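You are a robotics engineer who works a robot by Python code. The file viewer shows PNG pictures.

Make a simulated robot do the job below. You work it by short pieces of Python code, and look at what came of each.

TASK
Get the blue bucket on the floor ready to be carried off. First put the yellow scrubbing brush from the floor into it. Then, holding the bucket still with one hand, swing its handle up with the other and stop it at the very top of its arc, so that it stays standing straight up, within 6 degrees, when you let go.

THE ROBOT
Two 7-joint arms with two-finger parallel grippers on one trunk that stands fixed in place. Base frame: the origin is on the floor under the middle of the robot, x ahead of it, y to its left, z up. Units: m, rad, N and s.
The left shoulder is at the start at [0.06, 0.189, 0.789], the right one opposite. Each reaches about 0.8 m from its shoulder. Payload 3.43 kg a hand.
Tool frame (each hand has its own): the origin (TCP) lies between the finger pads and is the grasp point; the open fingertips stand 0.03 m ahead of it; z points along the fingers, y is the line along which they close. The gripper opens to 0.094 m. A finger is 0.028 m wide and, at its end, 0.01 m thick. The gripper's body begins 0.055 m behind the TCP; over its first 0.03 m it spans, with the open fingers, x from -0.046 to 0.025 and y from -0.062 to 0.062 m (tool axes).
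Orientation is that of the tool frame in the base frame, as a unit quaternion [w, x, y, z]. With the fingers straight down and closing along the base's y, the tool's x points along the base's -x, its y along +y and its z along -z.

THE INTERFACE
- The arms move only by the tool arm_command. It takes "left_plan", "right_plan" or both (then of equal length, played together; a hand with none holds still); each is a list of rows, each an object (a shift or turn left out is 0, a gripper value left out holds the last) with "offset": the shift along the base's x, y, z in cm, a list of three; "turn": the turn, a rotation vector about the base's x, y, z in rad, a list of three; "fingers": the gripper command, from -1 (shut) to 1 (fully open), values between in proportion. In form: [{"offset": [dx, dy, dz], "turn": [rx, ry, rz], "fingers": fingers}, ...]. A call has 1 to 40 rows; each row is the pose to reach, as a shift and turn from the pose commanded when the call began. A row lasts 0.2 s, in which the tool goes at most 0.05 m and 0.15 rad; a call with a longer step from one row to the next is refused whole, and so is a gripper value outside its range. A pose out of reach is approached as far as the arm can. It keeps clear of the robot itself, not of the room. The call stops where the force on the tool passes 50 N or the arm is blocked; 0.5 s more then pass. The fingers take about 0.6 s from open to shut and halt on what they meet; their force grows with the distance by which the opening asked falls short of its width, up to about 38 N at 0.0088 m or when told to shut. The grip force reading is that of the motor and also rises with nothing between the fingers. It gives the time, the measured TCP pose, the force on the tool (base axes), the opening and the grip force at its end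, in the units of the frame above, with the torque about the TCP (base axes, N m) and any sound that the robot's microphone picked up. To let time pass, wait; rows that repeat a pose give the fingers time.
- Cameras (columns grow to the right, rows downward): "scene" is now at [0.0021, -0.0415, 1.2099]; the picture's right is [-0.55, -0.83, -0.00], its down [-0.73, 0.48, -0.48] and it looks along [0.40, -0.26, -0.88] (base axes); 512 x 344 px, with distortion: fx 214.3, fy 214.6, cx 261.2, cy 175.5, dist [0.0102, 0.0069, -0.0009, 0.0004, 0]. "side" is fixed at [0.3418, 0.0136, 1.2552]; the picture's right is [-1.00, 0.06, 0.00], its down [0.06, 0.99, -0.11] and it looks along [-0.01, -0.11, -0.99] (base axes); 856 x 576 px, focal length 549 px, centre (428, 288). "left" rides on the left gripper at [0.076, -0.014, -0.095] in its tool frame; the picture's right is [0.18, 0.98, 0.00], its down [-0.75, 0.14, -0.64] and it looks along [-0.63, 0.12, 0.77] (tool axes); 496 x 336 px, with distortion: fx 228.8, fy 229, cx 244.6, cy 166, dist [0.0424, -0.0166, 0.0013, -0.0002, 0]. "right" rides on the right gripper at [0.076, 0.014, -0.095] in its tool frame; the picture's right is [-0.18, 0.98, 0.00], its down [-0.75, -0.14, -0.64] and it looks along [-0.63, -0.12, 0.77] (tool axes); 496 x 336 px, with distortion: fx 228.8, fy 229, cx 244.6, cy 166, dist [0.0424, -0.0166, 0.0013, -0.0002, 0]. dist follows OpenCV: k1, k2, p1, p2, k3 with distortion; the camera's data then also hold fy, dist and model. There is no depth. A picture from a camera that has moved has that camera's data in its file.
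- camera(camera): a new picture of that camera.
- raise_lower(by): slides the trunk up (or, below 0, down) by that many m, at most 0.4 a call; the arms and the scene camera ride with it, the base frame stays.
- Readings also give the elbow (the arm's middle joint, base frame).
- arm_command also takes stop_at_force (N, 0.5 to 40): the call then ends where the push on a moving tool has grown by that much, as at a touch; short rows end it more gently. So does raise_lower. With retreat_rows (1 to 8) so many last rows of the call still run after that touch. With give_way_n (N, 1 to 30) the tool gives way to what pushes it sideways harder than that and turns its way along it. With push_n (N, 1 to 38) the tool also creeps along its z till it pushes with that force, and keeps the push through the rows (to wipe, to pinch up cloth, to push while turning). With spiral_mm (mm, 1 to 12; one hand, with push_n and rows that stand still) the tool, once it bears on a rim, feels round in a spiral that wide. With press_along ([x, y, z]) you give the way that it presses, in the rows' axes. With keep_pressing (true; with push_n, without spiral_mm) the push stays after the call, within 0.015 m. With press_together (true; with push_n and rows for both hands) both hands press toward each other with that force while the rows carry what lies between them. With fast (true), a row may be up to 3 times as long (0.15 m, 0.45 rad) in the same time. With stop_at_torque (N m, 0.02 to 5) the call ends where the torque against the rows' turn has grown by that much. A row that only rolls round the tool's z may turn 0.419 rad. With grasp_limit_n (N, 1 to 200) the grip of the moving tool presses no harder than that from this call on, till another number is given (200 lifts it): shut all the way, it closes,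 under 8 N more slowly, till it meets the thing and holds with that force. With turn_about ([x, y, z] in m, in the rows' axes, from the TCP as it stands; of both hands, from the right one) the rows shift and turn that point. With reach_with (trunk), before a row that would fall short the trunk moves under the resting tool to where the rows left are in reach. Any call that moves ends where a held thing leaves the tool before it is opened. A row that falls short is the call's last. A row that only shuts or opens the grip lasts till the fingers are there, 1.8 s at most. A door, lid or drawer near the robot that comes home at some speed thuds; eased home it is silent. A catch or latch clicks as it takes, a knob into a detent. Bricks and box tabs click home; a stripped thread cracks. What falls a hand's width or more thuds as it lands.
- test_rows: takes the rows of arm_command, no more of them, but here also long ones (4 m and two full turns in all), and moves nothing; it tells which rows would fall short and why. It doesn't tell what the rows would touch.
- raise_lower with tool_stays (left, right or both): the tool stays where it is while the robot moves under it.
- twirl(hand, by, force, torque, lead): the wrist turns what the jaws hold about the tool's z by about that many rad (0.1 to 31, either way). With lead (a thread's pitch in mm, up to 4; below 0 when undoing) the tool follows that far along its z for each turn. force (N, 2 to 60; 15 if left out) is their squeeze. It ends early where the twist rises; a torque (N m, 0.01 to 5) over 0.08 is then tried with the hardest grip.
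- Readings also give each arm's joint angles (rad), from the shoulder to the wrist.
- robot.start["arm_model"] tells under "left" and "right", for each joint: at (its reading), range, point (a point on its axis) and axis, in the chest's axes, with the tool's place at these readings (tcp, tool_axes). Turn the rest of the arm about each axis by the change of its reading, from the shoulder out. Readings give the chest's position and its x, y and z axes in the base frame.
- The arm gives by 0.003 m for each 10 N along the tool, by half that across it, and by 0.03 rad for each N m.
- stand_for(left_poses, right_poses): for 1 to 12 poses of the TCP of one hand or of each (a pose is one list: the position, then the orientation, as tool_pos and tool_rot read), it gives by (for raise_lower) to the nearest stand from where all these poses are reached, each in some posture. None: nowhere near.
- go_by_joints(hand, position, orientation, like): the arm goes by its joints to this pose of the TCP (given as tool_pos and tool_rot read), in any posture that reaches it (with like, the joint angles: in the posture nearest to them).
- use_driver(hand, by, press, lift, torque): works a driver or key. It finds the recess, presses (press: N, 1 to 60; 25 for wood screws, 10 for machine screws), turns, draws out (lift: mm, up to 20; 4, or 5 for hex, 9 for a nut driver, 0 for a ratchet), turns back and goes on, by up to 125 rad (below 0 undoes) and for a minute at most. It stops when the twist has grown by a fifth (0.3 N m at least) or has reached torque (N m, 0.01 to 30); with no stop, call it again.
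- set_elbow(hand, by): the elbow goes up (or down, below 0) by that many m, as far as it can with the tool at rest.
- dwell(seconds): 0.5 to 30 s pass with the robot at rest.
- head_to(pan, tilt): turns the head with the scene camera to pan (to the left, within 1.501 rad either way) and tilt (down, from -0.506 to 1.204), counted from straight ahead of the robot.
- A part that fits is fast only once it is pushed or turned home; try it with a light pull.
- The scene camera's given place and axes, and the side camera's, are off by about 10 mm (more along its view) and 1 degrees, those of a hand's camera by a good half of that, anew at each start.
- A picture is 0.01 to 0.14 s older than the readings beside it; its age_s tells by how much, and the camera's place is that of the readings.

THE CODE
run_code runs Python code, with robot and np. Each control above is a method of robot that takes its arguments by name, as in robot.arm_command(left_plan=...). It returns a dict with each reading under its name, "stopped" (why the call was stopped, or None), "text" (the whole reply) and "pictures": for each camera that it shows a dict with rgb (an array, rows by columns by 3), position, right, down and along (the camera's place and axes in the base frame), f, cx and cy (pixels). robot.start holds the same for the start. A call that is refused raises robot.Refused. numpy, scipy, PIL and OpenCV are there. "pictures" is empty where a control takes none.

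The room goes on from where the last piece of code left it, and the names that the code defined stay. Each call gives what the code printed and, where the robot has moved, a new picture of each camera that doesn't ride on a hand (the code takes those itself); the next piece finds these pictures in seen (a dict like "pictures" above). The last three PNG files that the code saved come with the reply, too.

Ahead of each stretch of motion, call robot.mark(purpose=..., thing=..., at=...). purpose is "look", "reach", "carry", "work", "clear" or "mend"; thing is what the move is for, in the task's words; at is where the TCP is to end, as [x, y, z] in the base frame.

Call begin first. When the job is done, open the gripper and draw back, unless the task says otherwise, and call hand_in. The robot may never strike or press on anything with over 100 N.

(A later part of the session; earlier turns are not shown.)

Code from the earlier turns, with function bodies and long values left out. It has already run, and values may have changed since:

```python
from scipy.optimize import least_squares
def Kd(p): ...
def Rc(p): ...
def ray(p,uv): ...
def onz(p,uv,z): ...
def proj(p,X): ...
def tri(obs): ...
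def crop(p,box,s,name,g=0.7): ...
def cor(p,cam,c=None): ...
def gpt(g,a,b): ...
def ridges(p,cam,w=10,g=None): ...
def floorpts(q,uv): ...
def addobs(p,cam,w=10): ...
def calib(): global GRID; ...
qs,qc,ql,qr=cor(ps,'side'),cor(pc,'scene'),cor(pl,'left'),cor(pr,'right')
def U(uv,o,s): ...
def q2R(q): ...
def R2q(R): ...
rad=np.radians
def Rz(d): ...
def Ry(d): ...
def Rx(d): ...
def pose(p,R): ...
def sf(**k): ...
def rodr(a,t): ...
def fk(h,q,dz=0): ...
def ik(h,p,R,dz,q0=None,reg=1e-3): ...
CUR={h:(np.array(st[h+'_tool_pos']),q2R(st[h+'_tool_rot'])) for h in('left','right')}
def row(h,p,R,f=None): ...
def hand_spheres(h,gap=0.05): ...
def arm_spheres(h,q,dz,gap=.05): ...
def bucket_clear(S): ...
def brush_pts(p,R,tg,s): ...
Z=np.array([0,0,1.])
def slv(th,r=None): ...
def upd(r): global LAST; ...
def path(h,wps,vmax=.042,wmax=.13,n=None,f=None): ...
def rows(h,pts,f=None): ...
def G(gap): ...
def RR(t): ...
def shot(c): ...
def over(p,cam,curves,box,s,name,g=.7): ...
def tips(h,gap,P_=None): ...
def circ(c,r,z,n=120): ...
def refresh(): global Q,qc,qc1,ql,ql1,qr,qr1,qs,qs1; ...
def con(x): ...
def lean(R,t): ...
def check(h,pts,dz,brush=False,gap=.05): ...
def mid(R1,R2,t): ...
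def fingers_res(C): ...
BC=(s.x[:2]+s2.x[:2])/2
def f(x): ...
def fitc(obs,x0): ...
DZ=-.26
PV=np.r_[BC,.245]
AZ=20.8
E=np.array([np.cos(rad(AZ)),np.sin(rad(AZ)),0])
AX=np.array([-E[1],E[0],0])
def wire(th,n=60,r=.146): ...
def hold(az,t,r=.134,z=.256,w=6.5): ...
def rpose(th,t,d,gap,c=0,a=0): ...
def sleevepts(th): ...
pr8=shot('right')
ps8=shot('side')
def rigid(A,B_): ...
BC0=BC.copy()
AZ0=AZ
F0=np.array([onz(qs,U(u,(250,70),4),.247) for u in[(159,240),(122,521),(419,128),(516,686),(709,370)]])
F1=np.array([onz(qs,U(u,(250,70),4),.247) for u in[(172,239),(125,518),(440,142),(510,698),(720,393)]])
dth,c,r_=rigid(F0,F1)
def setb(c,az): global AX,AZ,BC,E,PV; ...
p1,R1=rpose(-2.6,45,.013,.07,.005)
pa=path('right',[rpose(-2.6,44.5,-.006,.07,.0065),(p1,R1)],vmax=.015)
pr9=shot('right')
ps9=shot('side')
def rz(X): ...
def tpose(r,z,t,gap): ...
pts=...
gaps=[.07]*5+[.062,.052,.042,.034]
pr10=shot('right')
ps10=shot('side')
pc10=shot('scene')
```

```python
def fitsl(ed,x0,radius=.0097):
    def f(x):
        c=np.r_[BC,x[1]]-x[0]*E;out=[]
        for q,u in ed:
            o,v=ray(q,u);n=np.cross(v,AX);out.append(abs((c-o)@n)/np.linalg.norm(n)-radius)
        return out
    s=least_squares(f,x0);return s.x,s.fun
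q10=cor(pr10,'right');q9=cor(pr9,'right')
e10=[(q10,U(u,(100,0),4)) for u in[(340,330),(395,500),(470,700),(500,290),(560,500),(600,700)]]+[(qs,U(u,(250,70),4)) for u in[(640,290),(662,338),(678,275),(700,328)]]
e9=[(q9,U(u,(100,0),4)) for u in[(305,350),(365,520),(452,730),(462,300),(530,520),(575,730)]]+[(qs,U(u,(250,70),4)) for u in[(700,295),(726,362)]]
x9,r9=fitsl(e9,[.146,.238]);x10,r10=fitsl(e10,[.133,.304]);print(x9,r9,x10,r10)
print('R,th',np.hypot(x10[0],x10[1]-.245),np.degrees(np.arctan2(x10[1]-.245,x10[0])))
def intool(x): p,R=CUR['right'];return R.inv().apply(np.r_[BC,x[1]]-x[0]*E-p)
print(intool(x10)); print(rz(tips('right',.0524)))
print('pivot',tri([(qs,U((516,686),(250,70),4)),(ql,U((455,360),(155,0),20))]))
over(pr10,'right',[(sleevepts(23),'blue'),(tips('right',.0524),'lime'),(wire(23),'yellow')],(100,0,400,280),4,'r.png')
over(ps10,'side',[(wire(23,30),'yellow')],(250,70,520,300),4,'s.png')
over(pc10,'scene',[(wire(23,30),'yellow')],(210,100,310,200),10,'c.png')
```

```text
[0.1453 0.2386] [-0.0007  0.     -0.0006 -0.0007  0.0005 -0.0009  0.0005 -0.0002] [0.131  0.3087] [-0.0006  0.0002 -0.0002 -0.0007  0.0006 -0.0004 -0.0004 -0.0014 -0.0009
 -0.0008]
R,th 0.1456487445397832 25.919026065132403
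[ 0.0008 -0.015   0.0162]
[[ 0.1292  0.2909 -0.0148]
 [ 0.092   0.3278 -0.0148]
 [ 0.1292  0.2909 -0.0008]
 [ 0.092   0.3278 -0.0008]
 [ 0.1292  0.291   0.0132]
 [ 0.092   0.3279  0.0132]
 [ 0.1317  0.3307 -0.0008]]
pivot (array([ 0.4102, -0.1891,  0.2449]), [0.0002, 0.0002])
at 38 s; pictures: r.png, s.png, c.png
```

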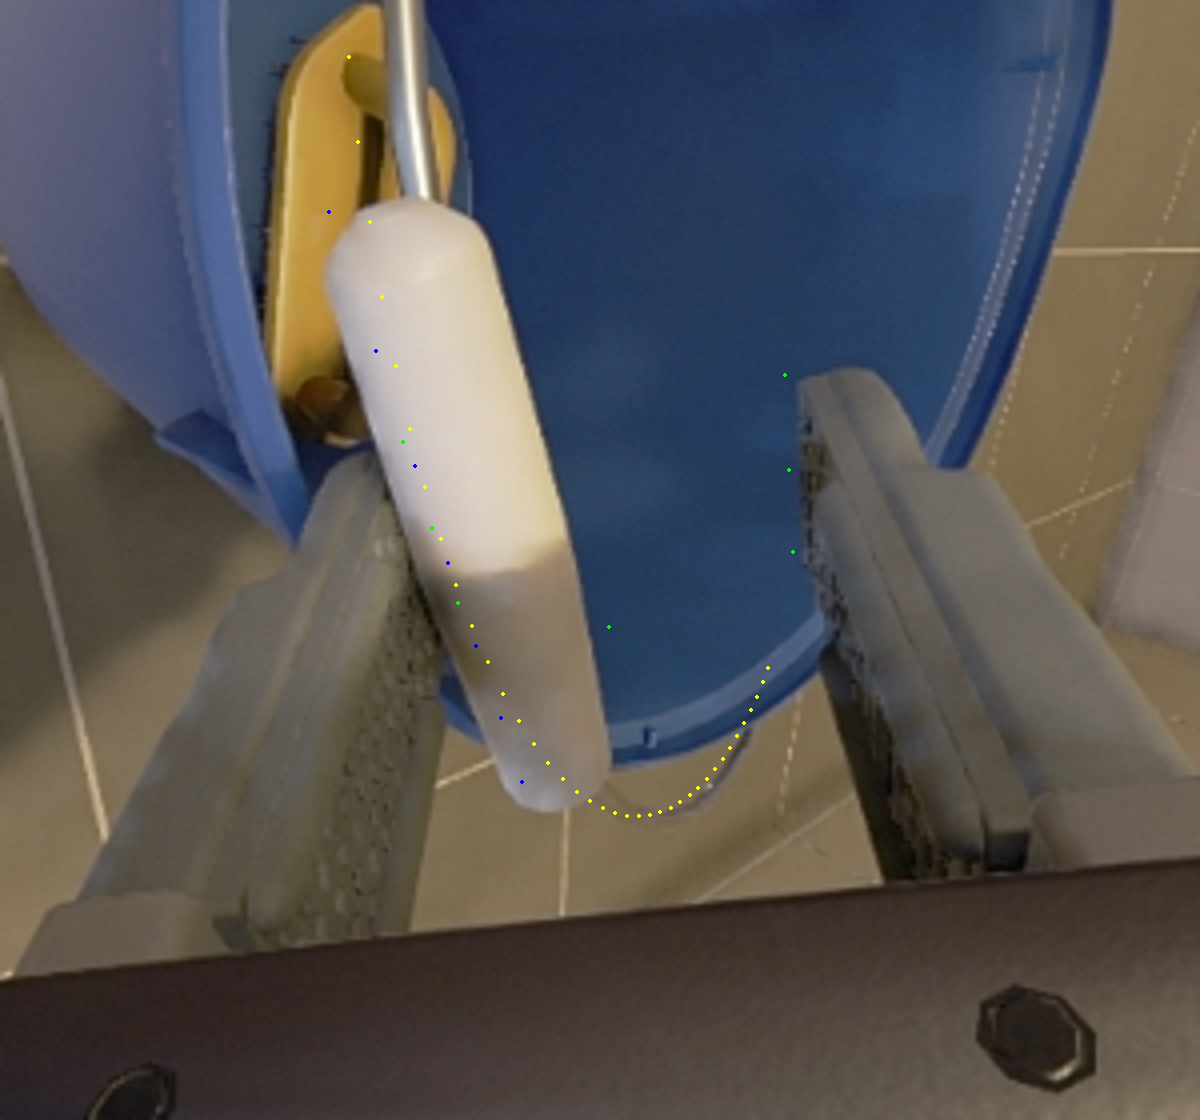

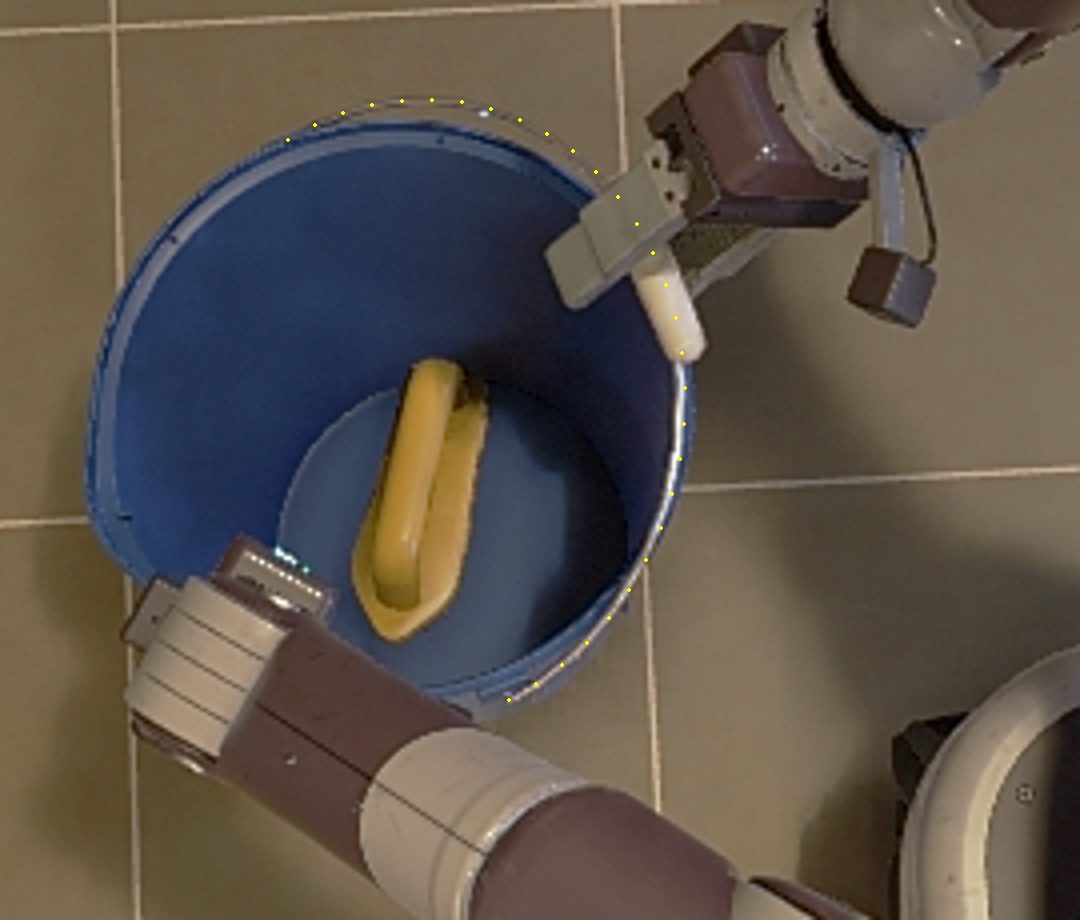

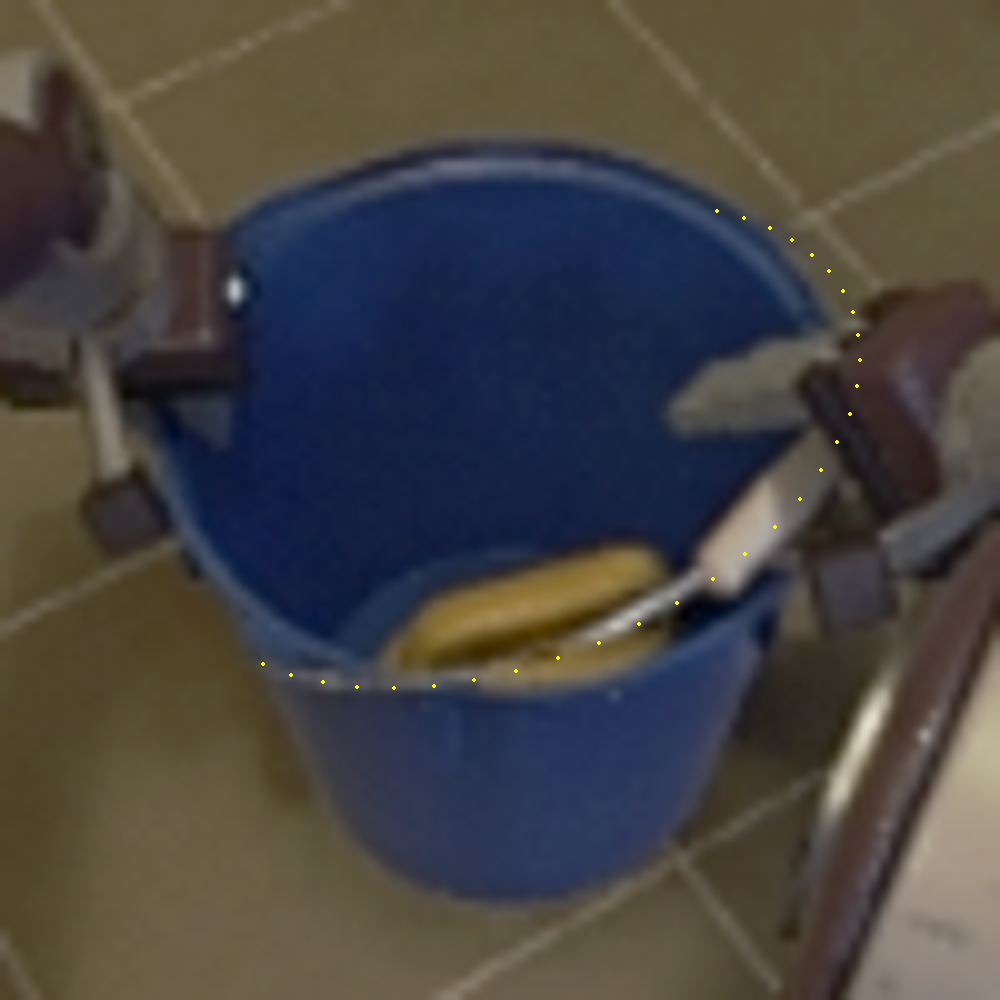

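```python
RH=.1456
plan=[(29,45,.0132,.048),(34,45,.0122,.042),(39,45,.012,.037),(44,44.5,.013,.032),(50,42,.015,.028),(56,37,.017,.028),(62,31,.017,.028)]
pts=[rpose(th,t,d,g,.001) for th,t,d,g in plan]; fs=[G(g) for *_,g in plan]
for th in(69,75,81,86,89,90):
    pts.append(rpose(th,93-th,.017,.02)); fs.append(-1)
print(robot.test_rows(right_plan=rows('right',pts,fs))['text'])
robot.mark(purpose='work',thing='bucket handle',at=[float(v) for v in pts[-1][0]])
upd(robot.arm_command(right_plan=rows('right',pts,fs),stop_at_force=12,grasp_limit_n=3))
pr11=shot('right');ps11=shot('side');pc11=shot('scene');pl11=shot('left')
over(pr11,'right',[(circ(BC,.136,.2505,200),'red'),(sleevepts(90),'blue'),(wire(90),'yellow')],(100,0,400,280),4,'r.png')
over(ps11,'side',[(wire(90,30),'yellow')],(250,30,480,270),4,'s.png')
over(pc11,'scene',[(wire(90,30),'yellow')],(210,90,320,200),9,'c.png')
```

```text
every row is in reach
t: 44.9
left_tool_pos: [0.5395, -0.2134, 0.2562]
left_tool_rot: [0.131, 0.271, 0.948, -0.106]
left_ft_force: [1.5, -0.6, 0.0]
left_wrist_torque: [-0.19, 0.14, 0.11]
left_finger_gap: 0.0131
left_grip_force: 18.1
left_joint angles: [-0.667, 1.267, 0.113, 0.777, 0.157, 0.663, 0.002]
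left_elbow: [0.3087, -0.0064, 0.5738]
right_tool_pos: [0.4599, -0.3224, 0.4037]
right_tool_rot: [0.015, 0.582, 0.813, 0.023]
right_ft_force: [0.2, 2.4, 0.7]
right_wrist_torque: [0.02, 0.03, 0.02]
right_finger_gap: 0.0203
right_grip_force: 4.1
right_joint angles: [0.337, 0.449, 0.206, 1.695, 0.049, 0.747, 0.873]
right_elbow: [0.2409, -0.2491, 0.7749]
right joints allow a turn about the tool's z of: [2.094, -3.84]
trunk travel left (down, up): [-0.1, 0.89]
chest position: [0.002, -0.0004, 0.5274]
chest axes: [[1.0, 0.0, -0.002], [0.0, 1.0, 0.0013], [0.002, -0.0013, 1.0]]
head pan, tilt: [-0.583, 1.068]
at 45 s; pictures: scene, side, r.png, s.png, c.png
```

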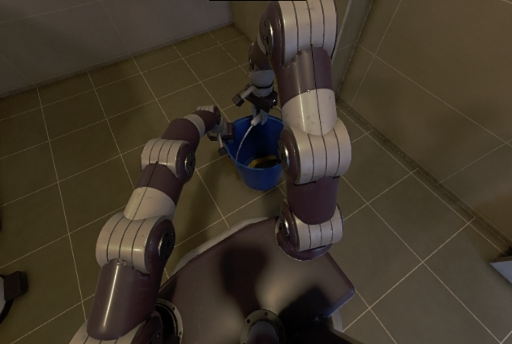

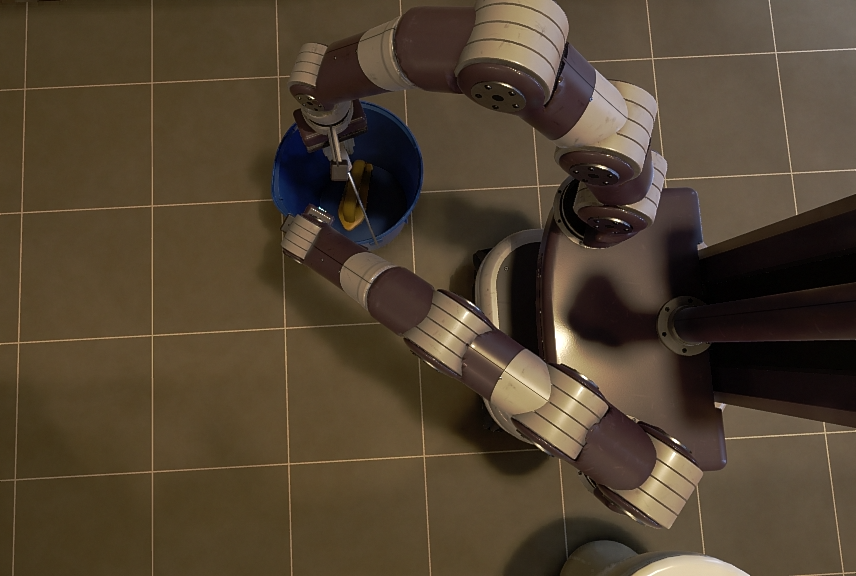

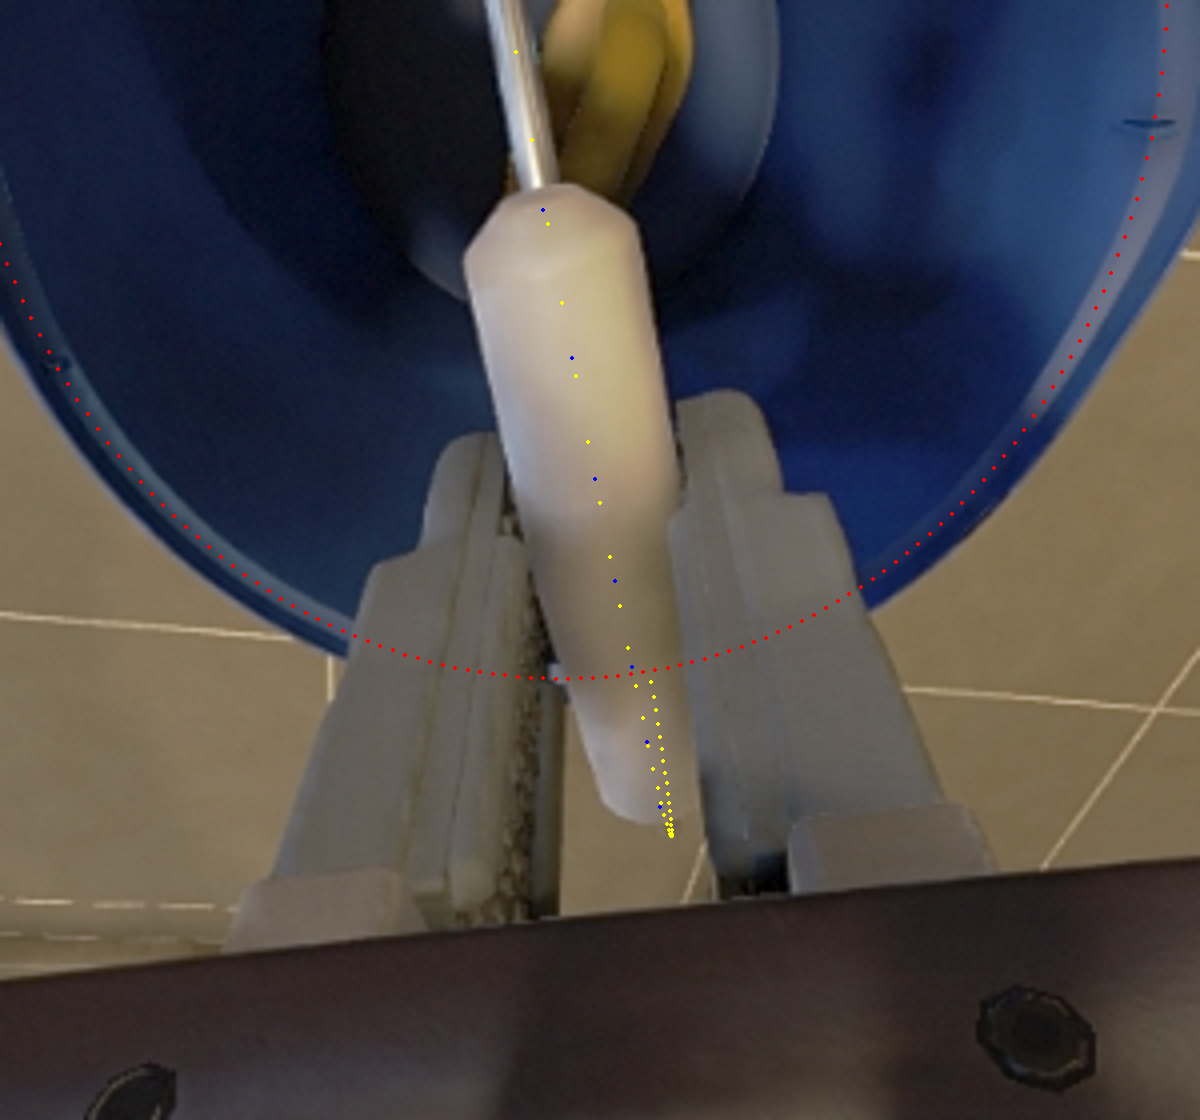

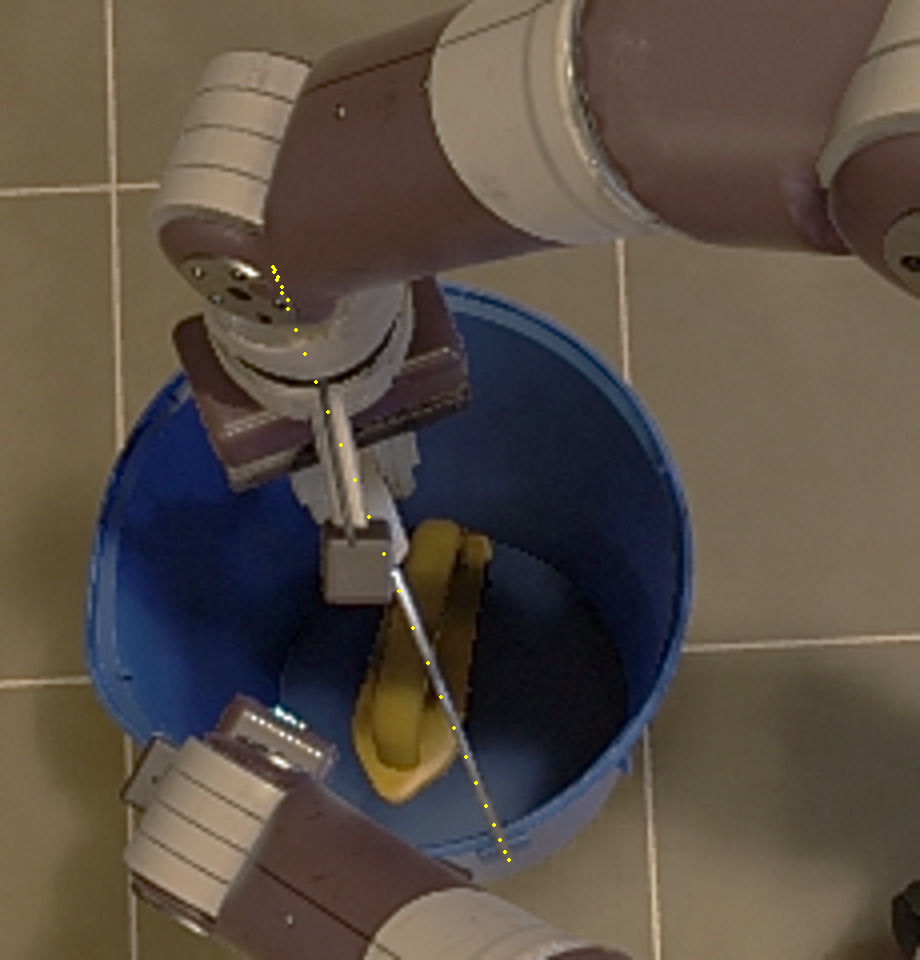

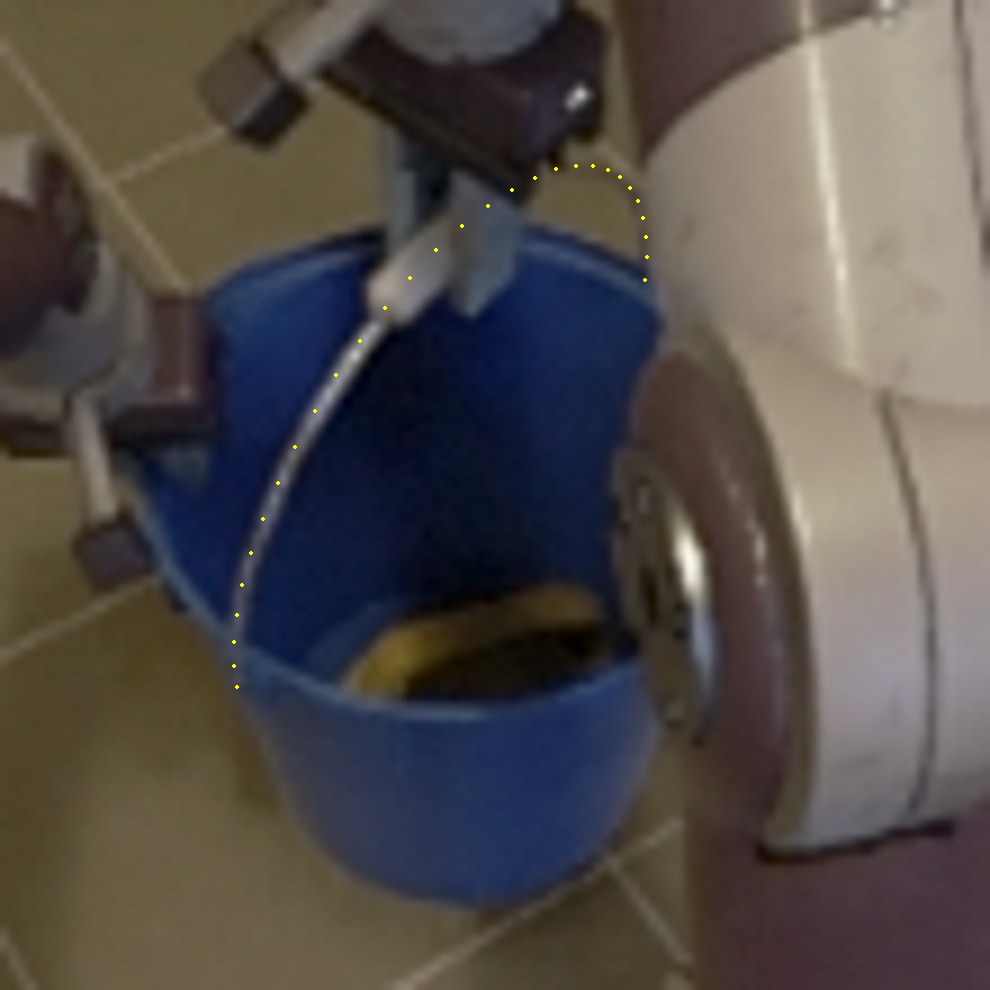

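```python
robot.mark(purpose='clear',thing='bucket handle',at=[float(v) for v in CUR['right'][0]])
upd(robot.arm_command(right_plan=[{'fingers':G(.026)},{'fingers':G(.05)}]))
pr12=shot('right');ps12=shot('side')
over(pr12,'right',[(circ(BC,.136,.2505,200),'red'),(sleevepts(90),'blue'),(wire(90),'yellow')],(100,0,400,280),4,'r.png')
over(ps12,'side',[(wire(90,30),'yellow')],(250,30,480,270),4,'s.png')
```

```text
t: 45.9
left_tool_pos: [0.5395, -0.2133, 0.2562]
left_tool_rot: [0.131, 0.271, 0.948, -0.106]
left_ft_force: [-0.2, 0.0, 0.6]
left_mean force: [0.56, -0.37, 0.83]
left_wrist_torque: [-0.27, 0.13, 0.09]
left_finger_gap: 0.0131
left_grip_force: 18.7
left_joint angles: [-0.667, 1.267, 0.113, 0.778, 0.159, 0.661, -0.002]
left_elbow: [0.3087, -0.0064, 0.5738]
right_tool_pos: [0.4583, -0.3215, 0.4046]
right_tool_rot: [0.019, 0.583, 0.812, 0.023]
right_ft_force: [-0.1, 0.4, -0.5]
right_mean force: [-0.33, 0.31, 0.26]
right_wrist_torque: [-0.02, -0.02, -0.03]
right_finger_gap: 0.0502
right_grip_force: 0.0
right_joint angles: [0.337, 0.447, 0.208, 1.695, 0.049, 0.742, 0.871]
right_elbow: [0.2431, -0.2531, 0.7758]
right joints allow a turn about the tool's z of: [2.094, -3.84]
trunk travel left (down, up): [-0.1, 0.89]
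chest position: [0.002, -0.0005, 0.5274]
chest axes: [[1.0, 0.0, -0.002], [0.0, 1.0, 0.0014], [0.002, -0.0014, 1.0]]
head pan, tilt: [-0.583, 1.068]
at 46 s; pictures: scene, side, r.png, s.png
```

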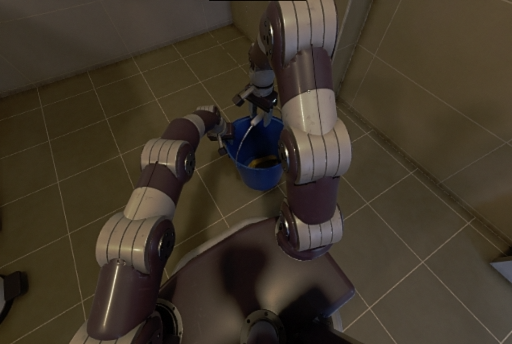

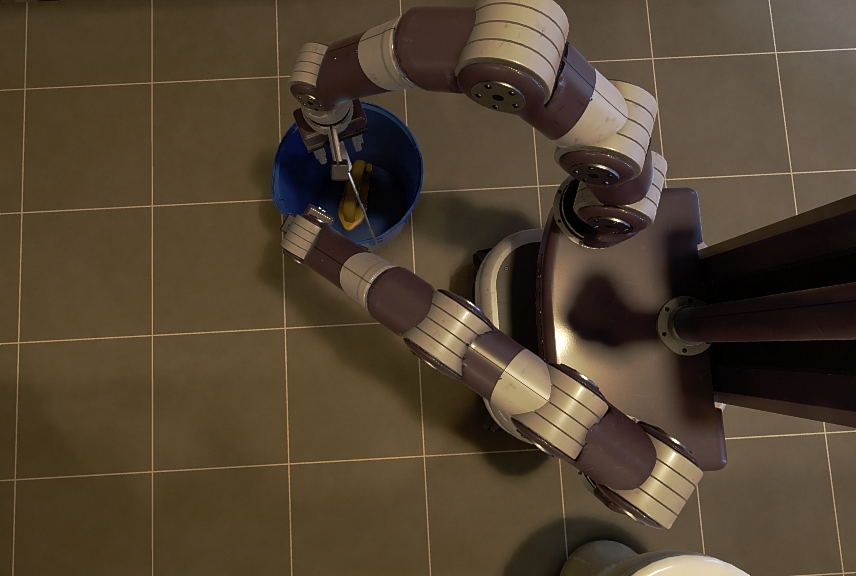

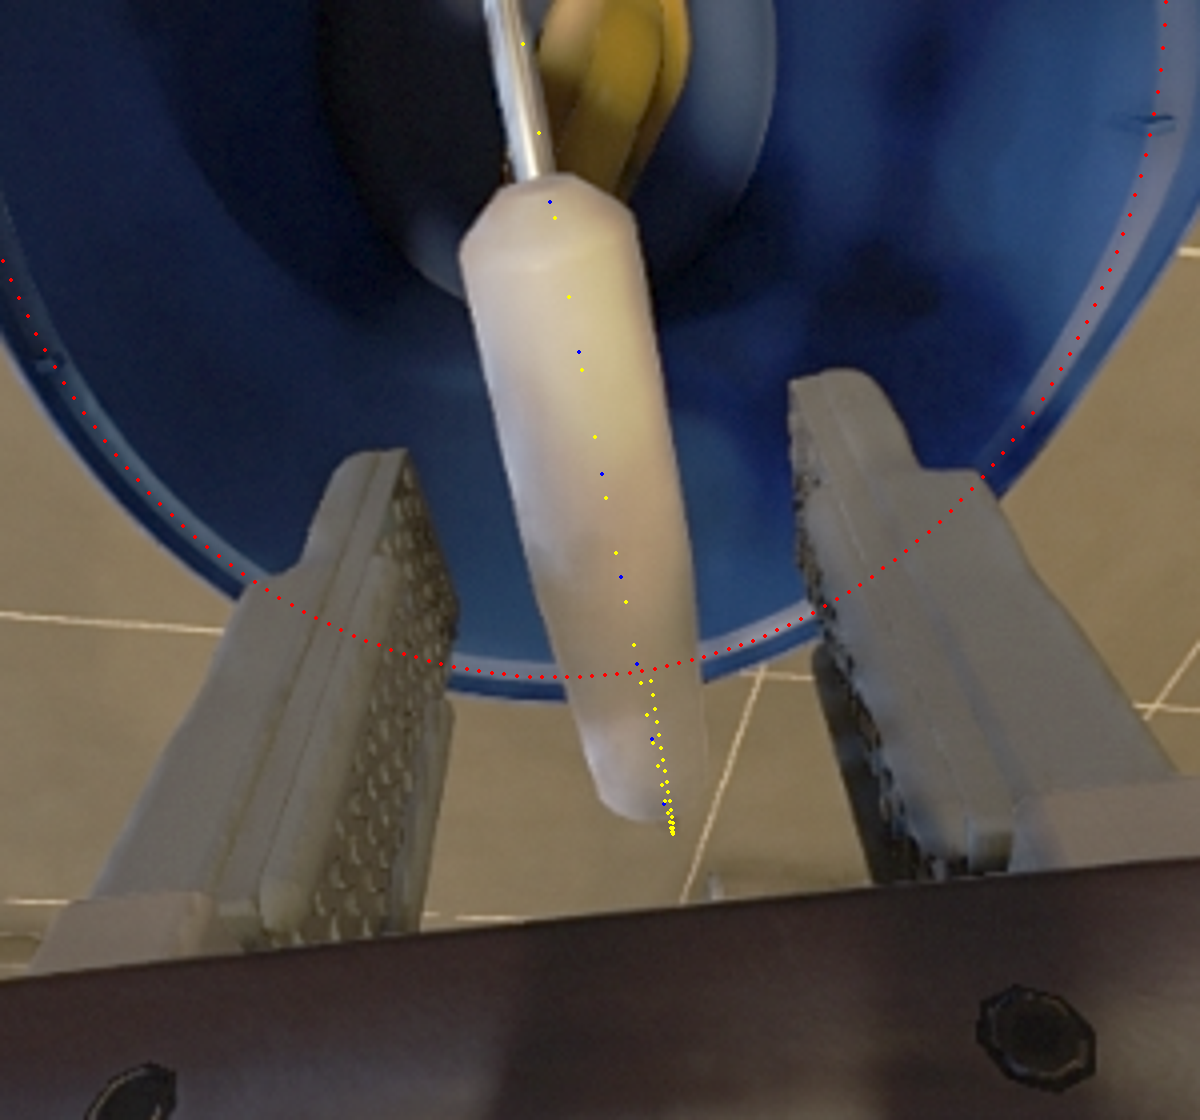

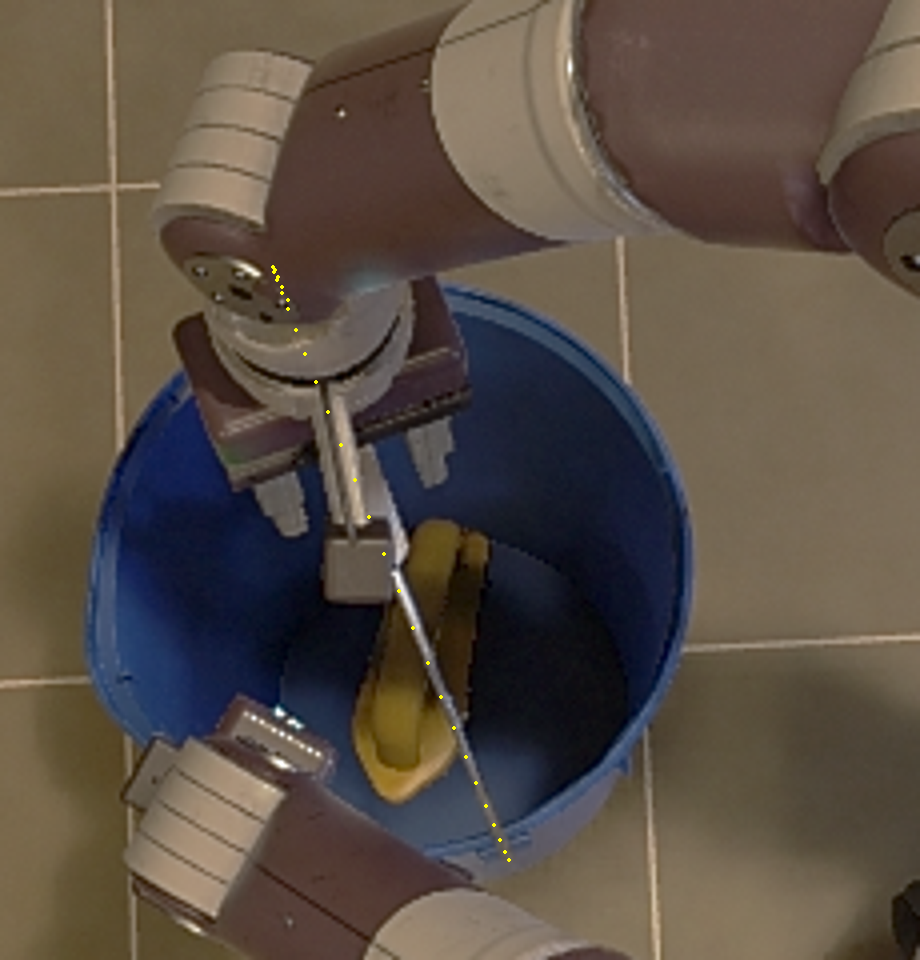

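```python
robot.mark(purpose='clear',thing='blue bucket',at=[float(v) for v in CUR['left'][0]])
upd(robot.arm_command(left_plan=[{'fingers':G(.0135)},{'fingers':G(.017)},{'fingers':G(.022)},{'fingers':G(.045)}]))
pr13=shot('right');ps13=shot('side');pl13=shot('left')
over(pr13,'right',[(circ(BC,.136,.2505,200),'red'),(sleevepts(90),'blue'),(wire(90),'yellow')],(100,0,400,280),3,'r.png')
over(ps13,'side',[(wire(90,30),'yellow')],(250,30,480,270),4,'s.png');crop(pl13,(0,0,496,336),2,'l.png')
pL,RL=CUR['left'];pR,RRt=CUR['right']
pb=path('left',[(pL+[.005,.008,.06],RL),(pL+[.02,.11,.15],RL)],n=10)
pa=path('right',[(pR+[0,0,.045],RR(7)),(pR+[-.11,-.05,.12],RR(14))],n=10)
q=LAST['left_joint angles']
for p,R in pb:
    q,e=ik('left',p,R,DZ,q);S=arm_spheres('left',q,DZ,.045);print(p,round(e,4),(np.linalg.norm(S[:,None,:3]-wire(90),axis=2)-S[:,3:]).min().round(3),bucket_clear(S).min().round(3))
print(robot.test_rows(left_plan=rows('left',pb),right_plan=rows('right',pa))['text'])
```

```text
t: 47.5
left_tool_pos: [0.5393, -0.2129, 0.2559]
left_tool_rot: [0.135, 0.274, 0.947, -0.104]
left_ft_force: [0.7, 0.3, 0.1]
left_mean force: [-0.06, -0.39, 0.11]
left_wrist_torque: [-0.02, 0.0, -0.01]
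left_finger_gap: 0.0453
left_grip_force: 0.0
left_joint angles: [-0.668, 1.258, 0.12, 0.789, 0.147, 0.648, 0.003]
left_elbow: [0.3086, -0.0068, 0.5709]
right_tool_pos: [0.4583, -0.3214, 0.4046]
right_tool_rot: [0.019, 0.583, 0.812, 0.023]
right_ft_force: [0.3, 0.6, 0.0]
right_mean force: [0.02, 0.2, -0.17]
right_wrist_torque: [0.0, 0.02, -0.01]
right_finger_gap: 0.0502
right_grip_force: 0.1
right_joint angles: [0.337, 0.447, 0.208, 1.695, 0.049, 0.742, 0.871]
right_elbow: [0.2431, -0.2531, 0.7758]
left joints allow a turn about the tool's z of: [2.967, -2.967]
trunk travel left (down, up): [-0.1, 0.89]
chest position: [0.002, -0.0005, 0.5274]
chest axes: [[1.0, 0.0, -0.002], [0.0, 1.0, 0.0015], [0.002, -0.0015, 1.0]]
head pan, tilt: [-0.583, 1.068]
[ 0.5398 -0.2127  0.2636] 0.0 0.03 0.024
[ 0.5409 -0.2116  0.2786] 0.0 0.037 0.024
[ 0.5427 -0.2085  0.2997] 0.0 0.044 0.028
[ 0.5452 -0.2024  0.3238] 0.0 0.05 0.038
[ 0.548  -0.1905  0.3457] 0.0 0.064 0.055
[ 0.5509 -0.172   0.366 ] 0.0 0.087 0.075
[ 0.5541 -0.1479  0.3841] 0.0 0.114 0.095
[ 0.5566 -0.1266  0.3959] 0.0 0.127 0.113
[ 0.5584 -0.111   0.4028] 0.0 0.139 0.125
[ 0.5593 -0.1029  0.4059] 0.0 0.145 0.132
every row is in reach
at 48 s; pictures: scene, side, r.png, s.png, l.png
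```

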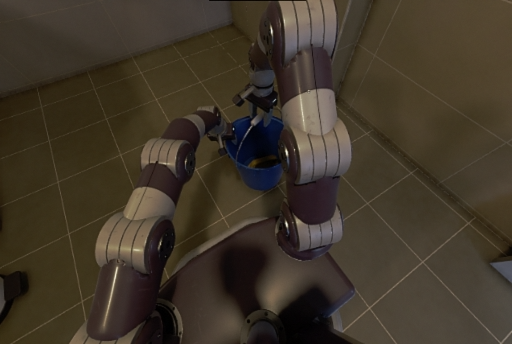

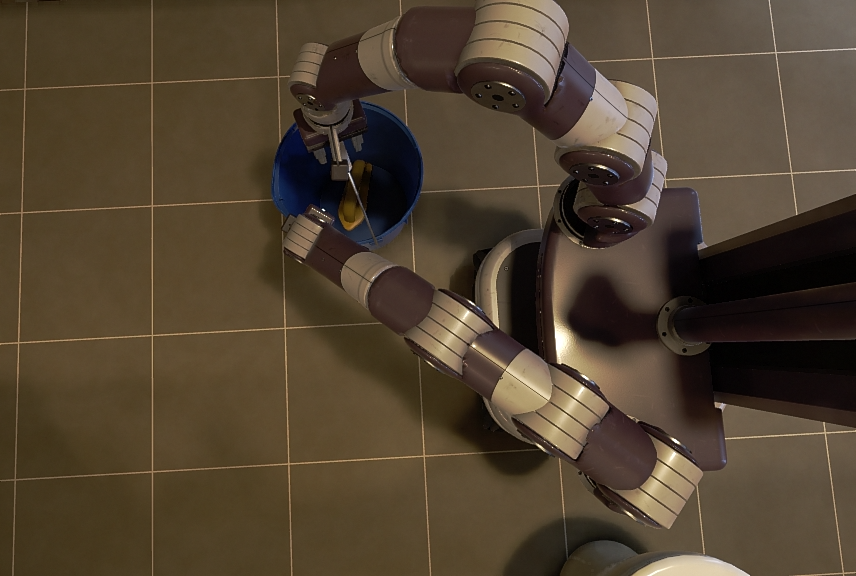

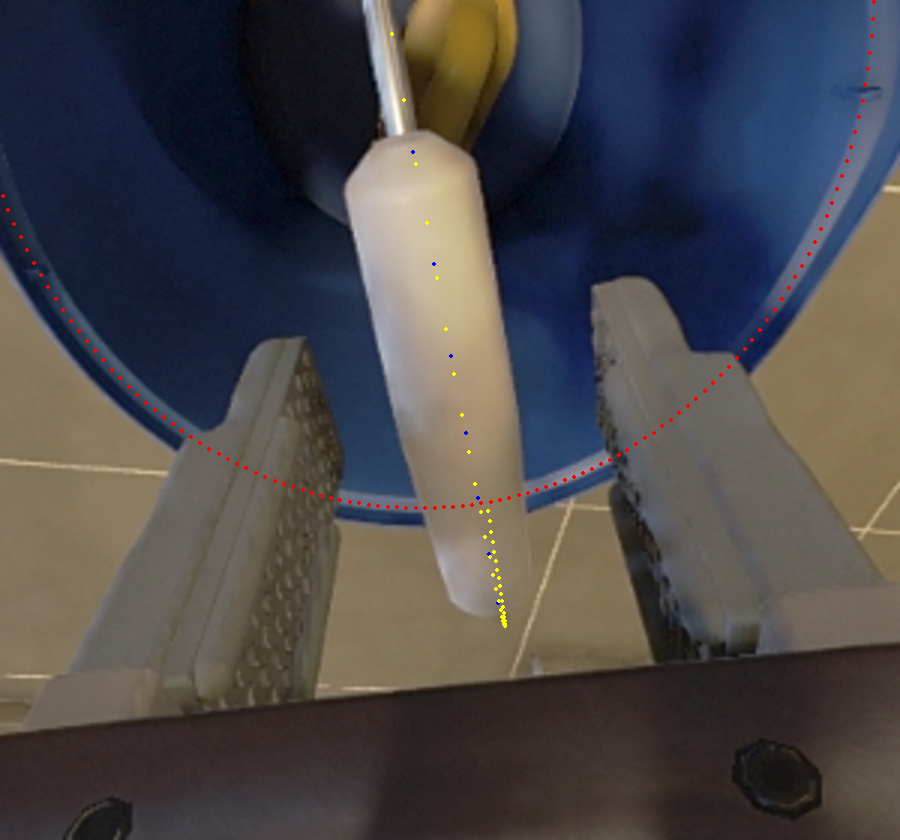

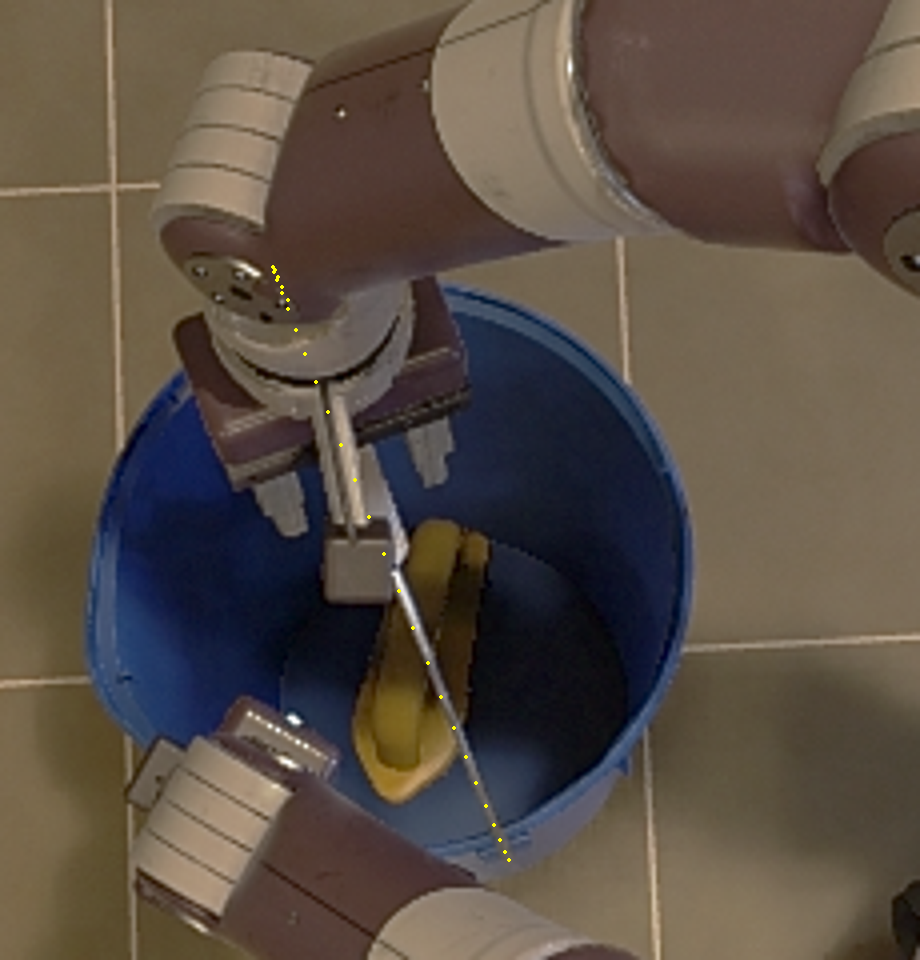

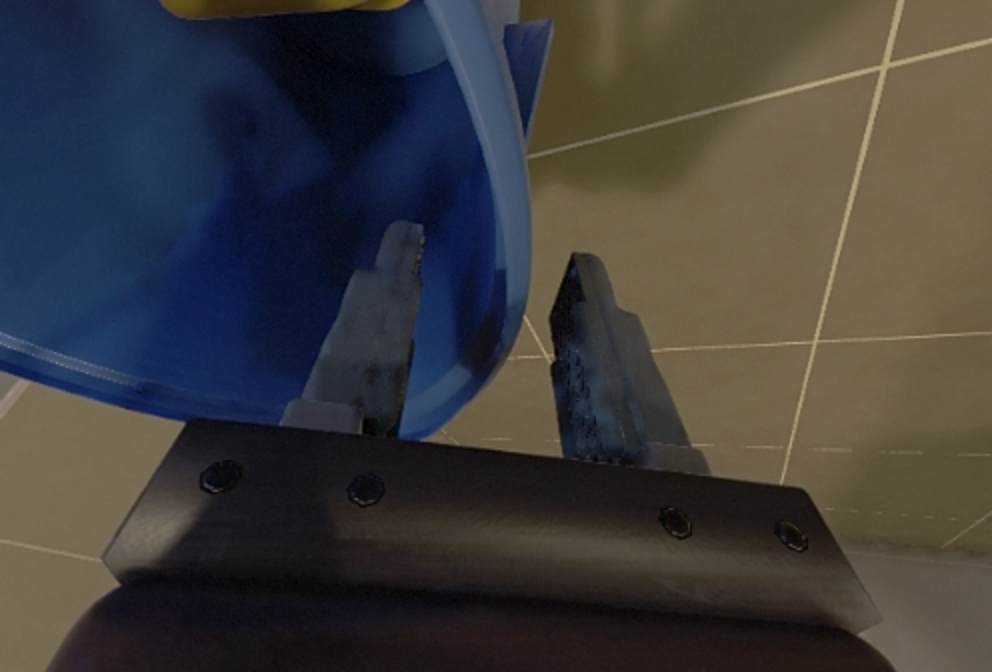

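```python
pa=path('right',[(pR+[0,0,.055],RR(7)),(pR+[-.11,-.05,.125],RR(14))],n=10)
robot.mark(purpose='clear',thing='blue bucket',at=[float(v) for v in pa[-1][0]])
upd(robot.arm_command(left_plan=rows('left',pb,[G(.045)]*5+[1]*5),right_plan=rows('right',pa,1)))
pr14=shot('right');ps14=shot('side');pc14=shot('scene')
over(pr14,'right',[(wire(90,30),'yellow')],(0,0,496,336),3,'r.png')
over(ps14,'side',[(wire(90,20),'yellow'),(wire(84,20),'red'),(wire(96,20),'red')],(260,75,440,260),6,'s.png')
over(pc14,'scene',[(wire(90,20),'yellow'),(wire(84,20),'red'),(wire(96,20),'red')],(210,90,320,200),9,'c.png')
```

```text
t: 49.9
left_tool_pos: [0.5588, -0.1035, 0.4055]
left_tool_rot: [0.134, 0.274, 0.947, -0.103]
left_ft_force: [-0.2, 0.2, 0.9]
left_wrist_torque: [-0.01, -0.04, 0.0]
left_finger_gap: 0.0938
left_grip_force: 0.0
left_joint angles: [-0.476, 0.784, 0.178, 1.124, 0.218, 0.761, -0.222]
left_elbow: [0.2946, 0.0668, 0.7031]
right_tool_pos: [0.3486, -0.371, 0.5287]
right_tool_rot: [0.069, 0.578, 0.807, 0.099]
right_ft_force: [-0.3, 0.2, 0.3]
right_wrist_torque: [-0.03, 0.01, -0.03]
right_finger_gap: 0.0941
right_grip_force: 0.0
right_joint angles: [0.686, 0.014, 0.148, 1.943, 0.26, 0.925, 0.412]
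right_elbow: [0.1073, -0.2298, 0.8371]
left joints allow a turn about the tool's z of: [2.793, -3.142]
right joints allow a turn about the tool's z of: [2.618, -3.316]
trunk travel left (down, up): [-0.1, 0.89]
chest position: [0.0017, -0.0003, 0.5274]
chest axes: [[1.0, 0.0, -0.0015], [0.0, 1.0, 0.0011], [0.0015, -0.0011, 1.0]]
head pan, tilt: [-0.583, 1.068]
at 50 s; pictures: scene, side, r.png, s.png, c.png
```

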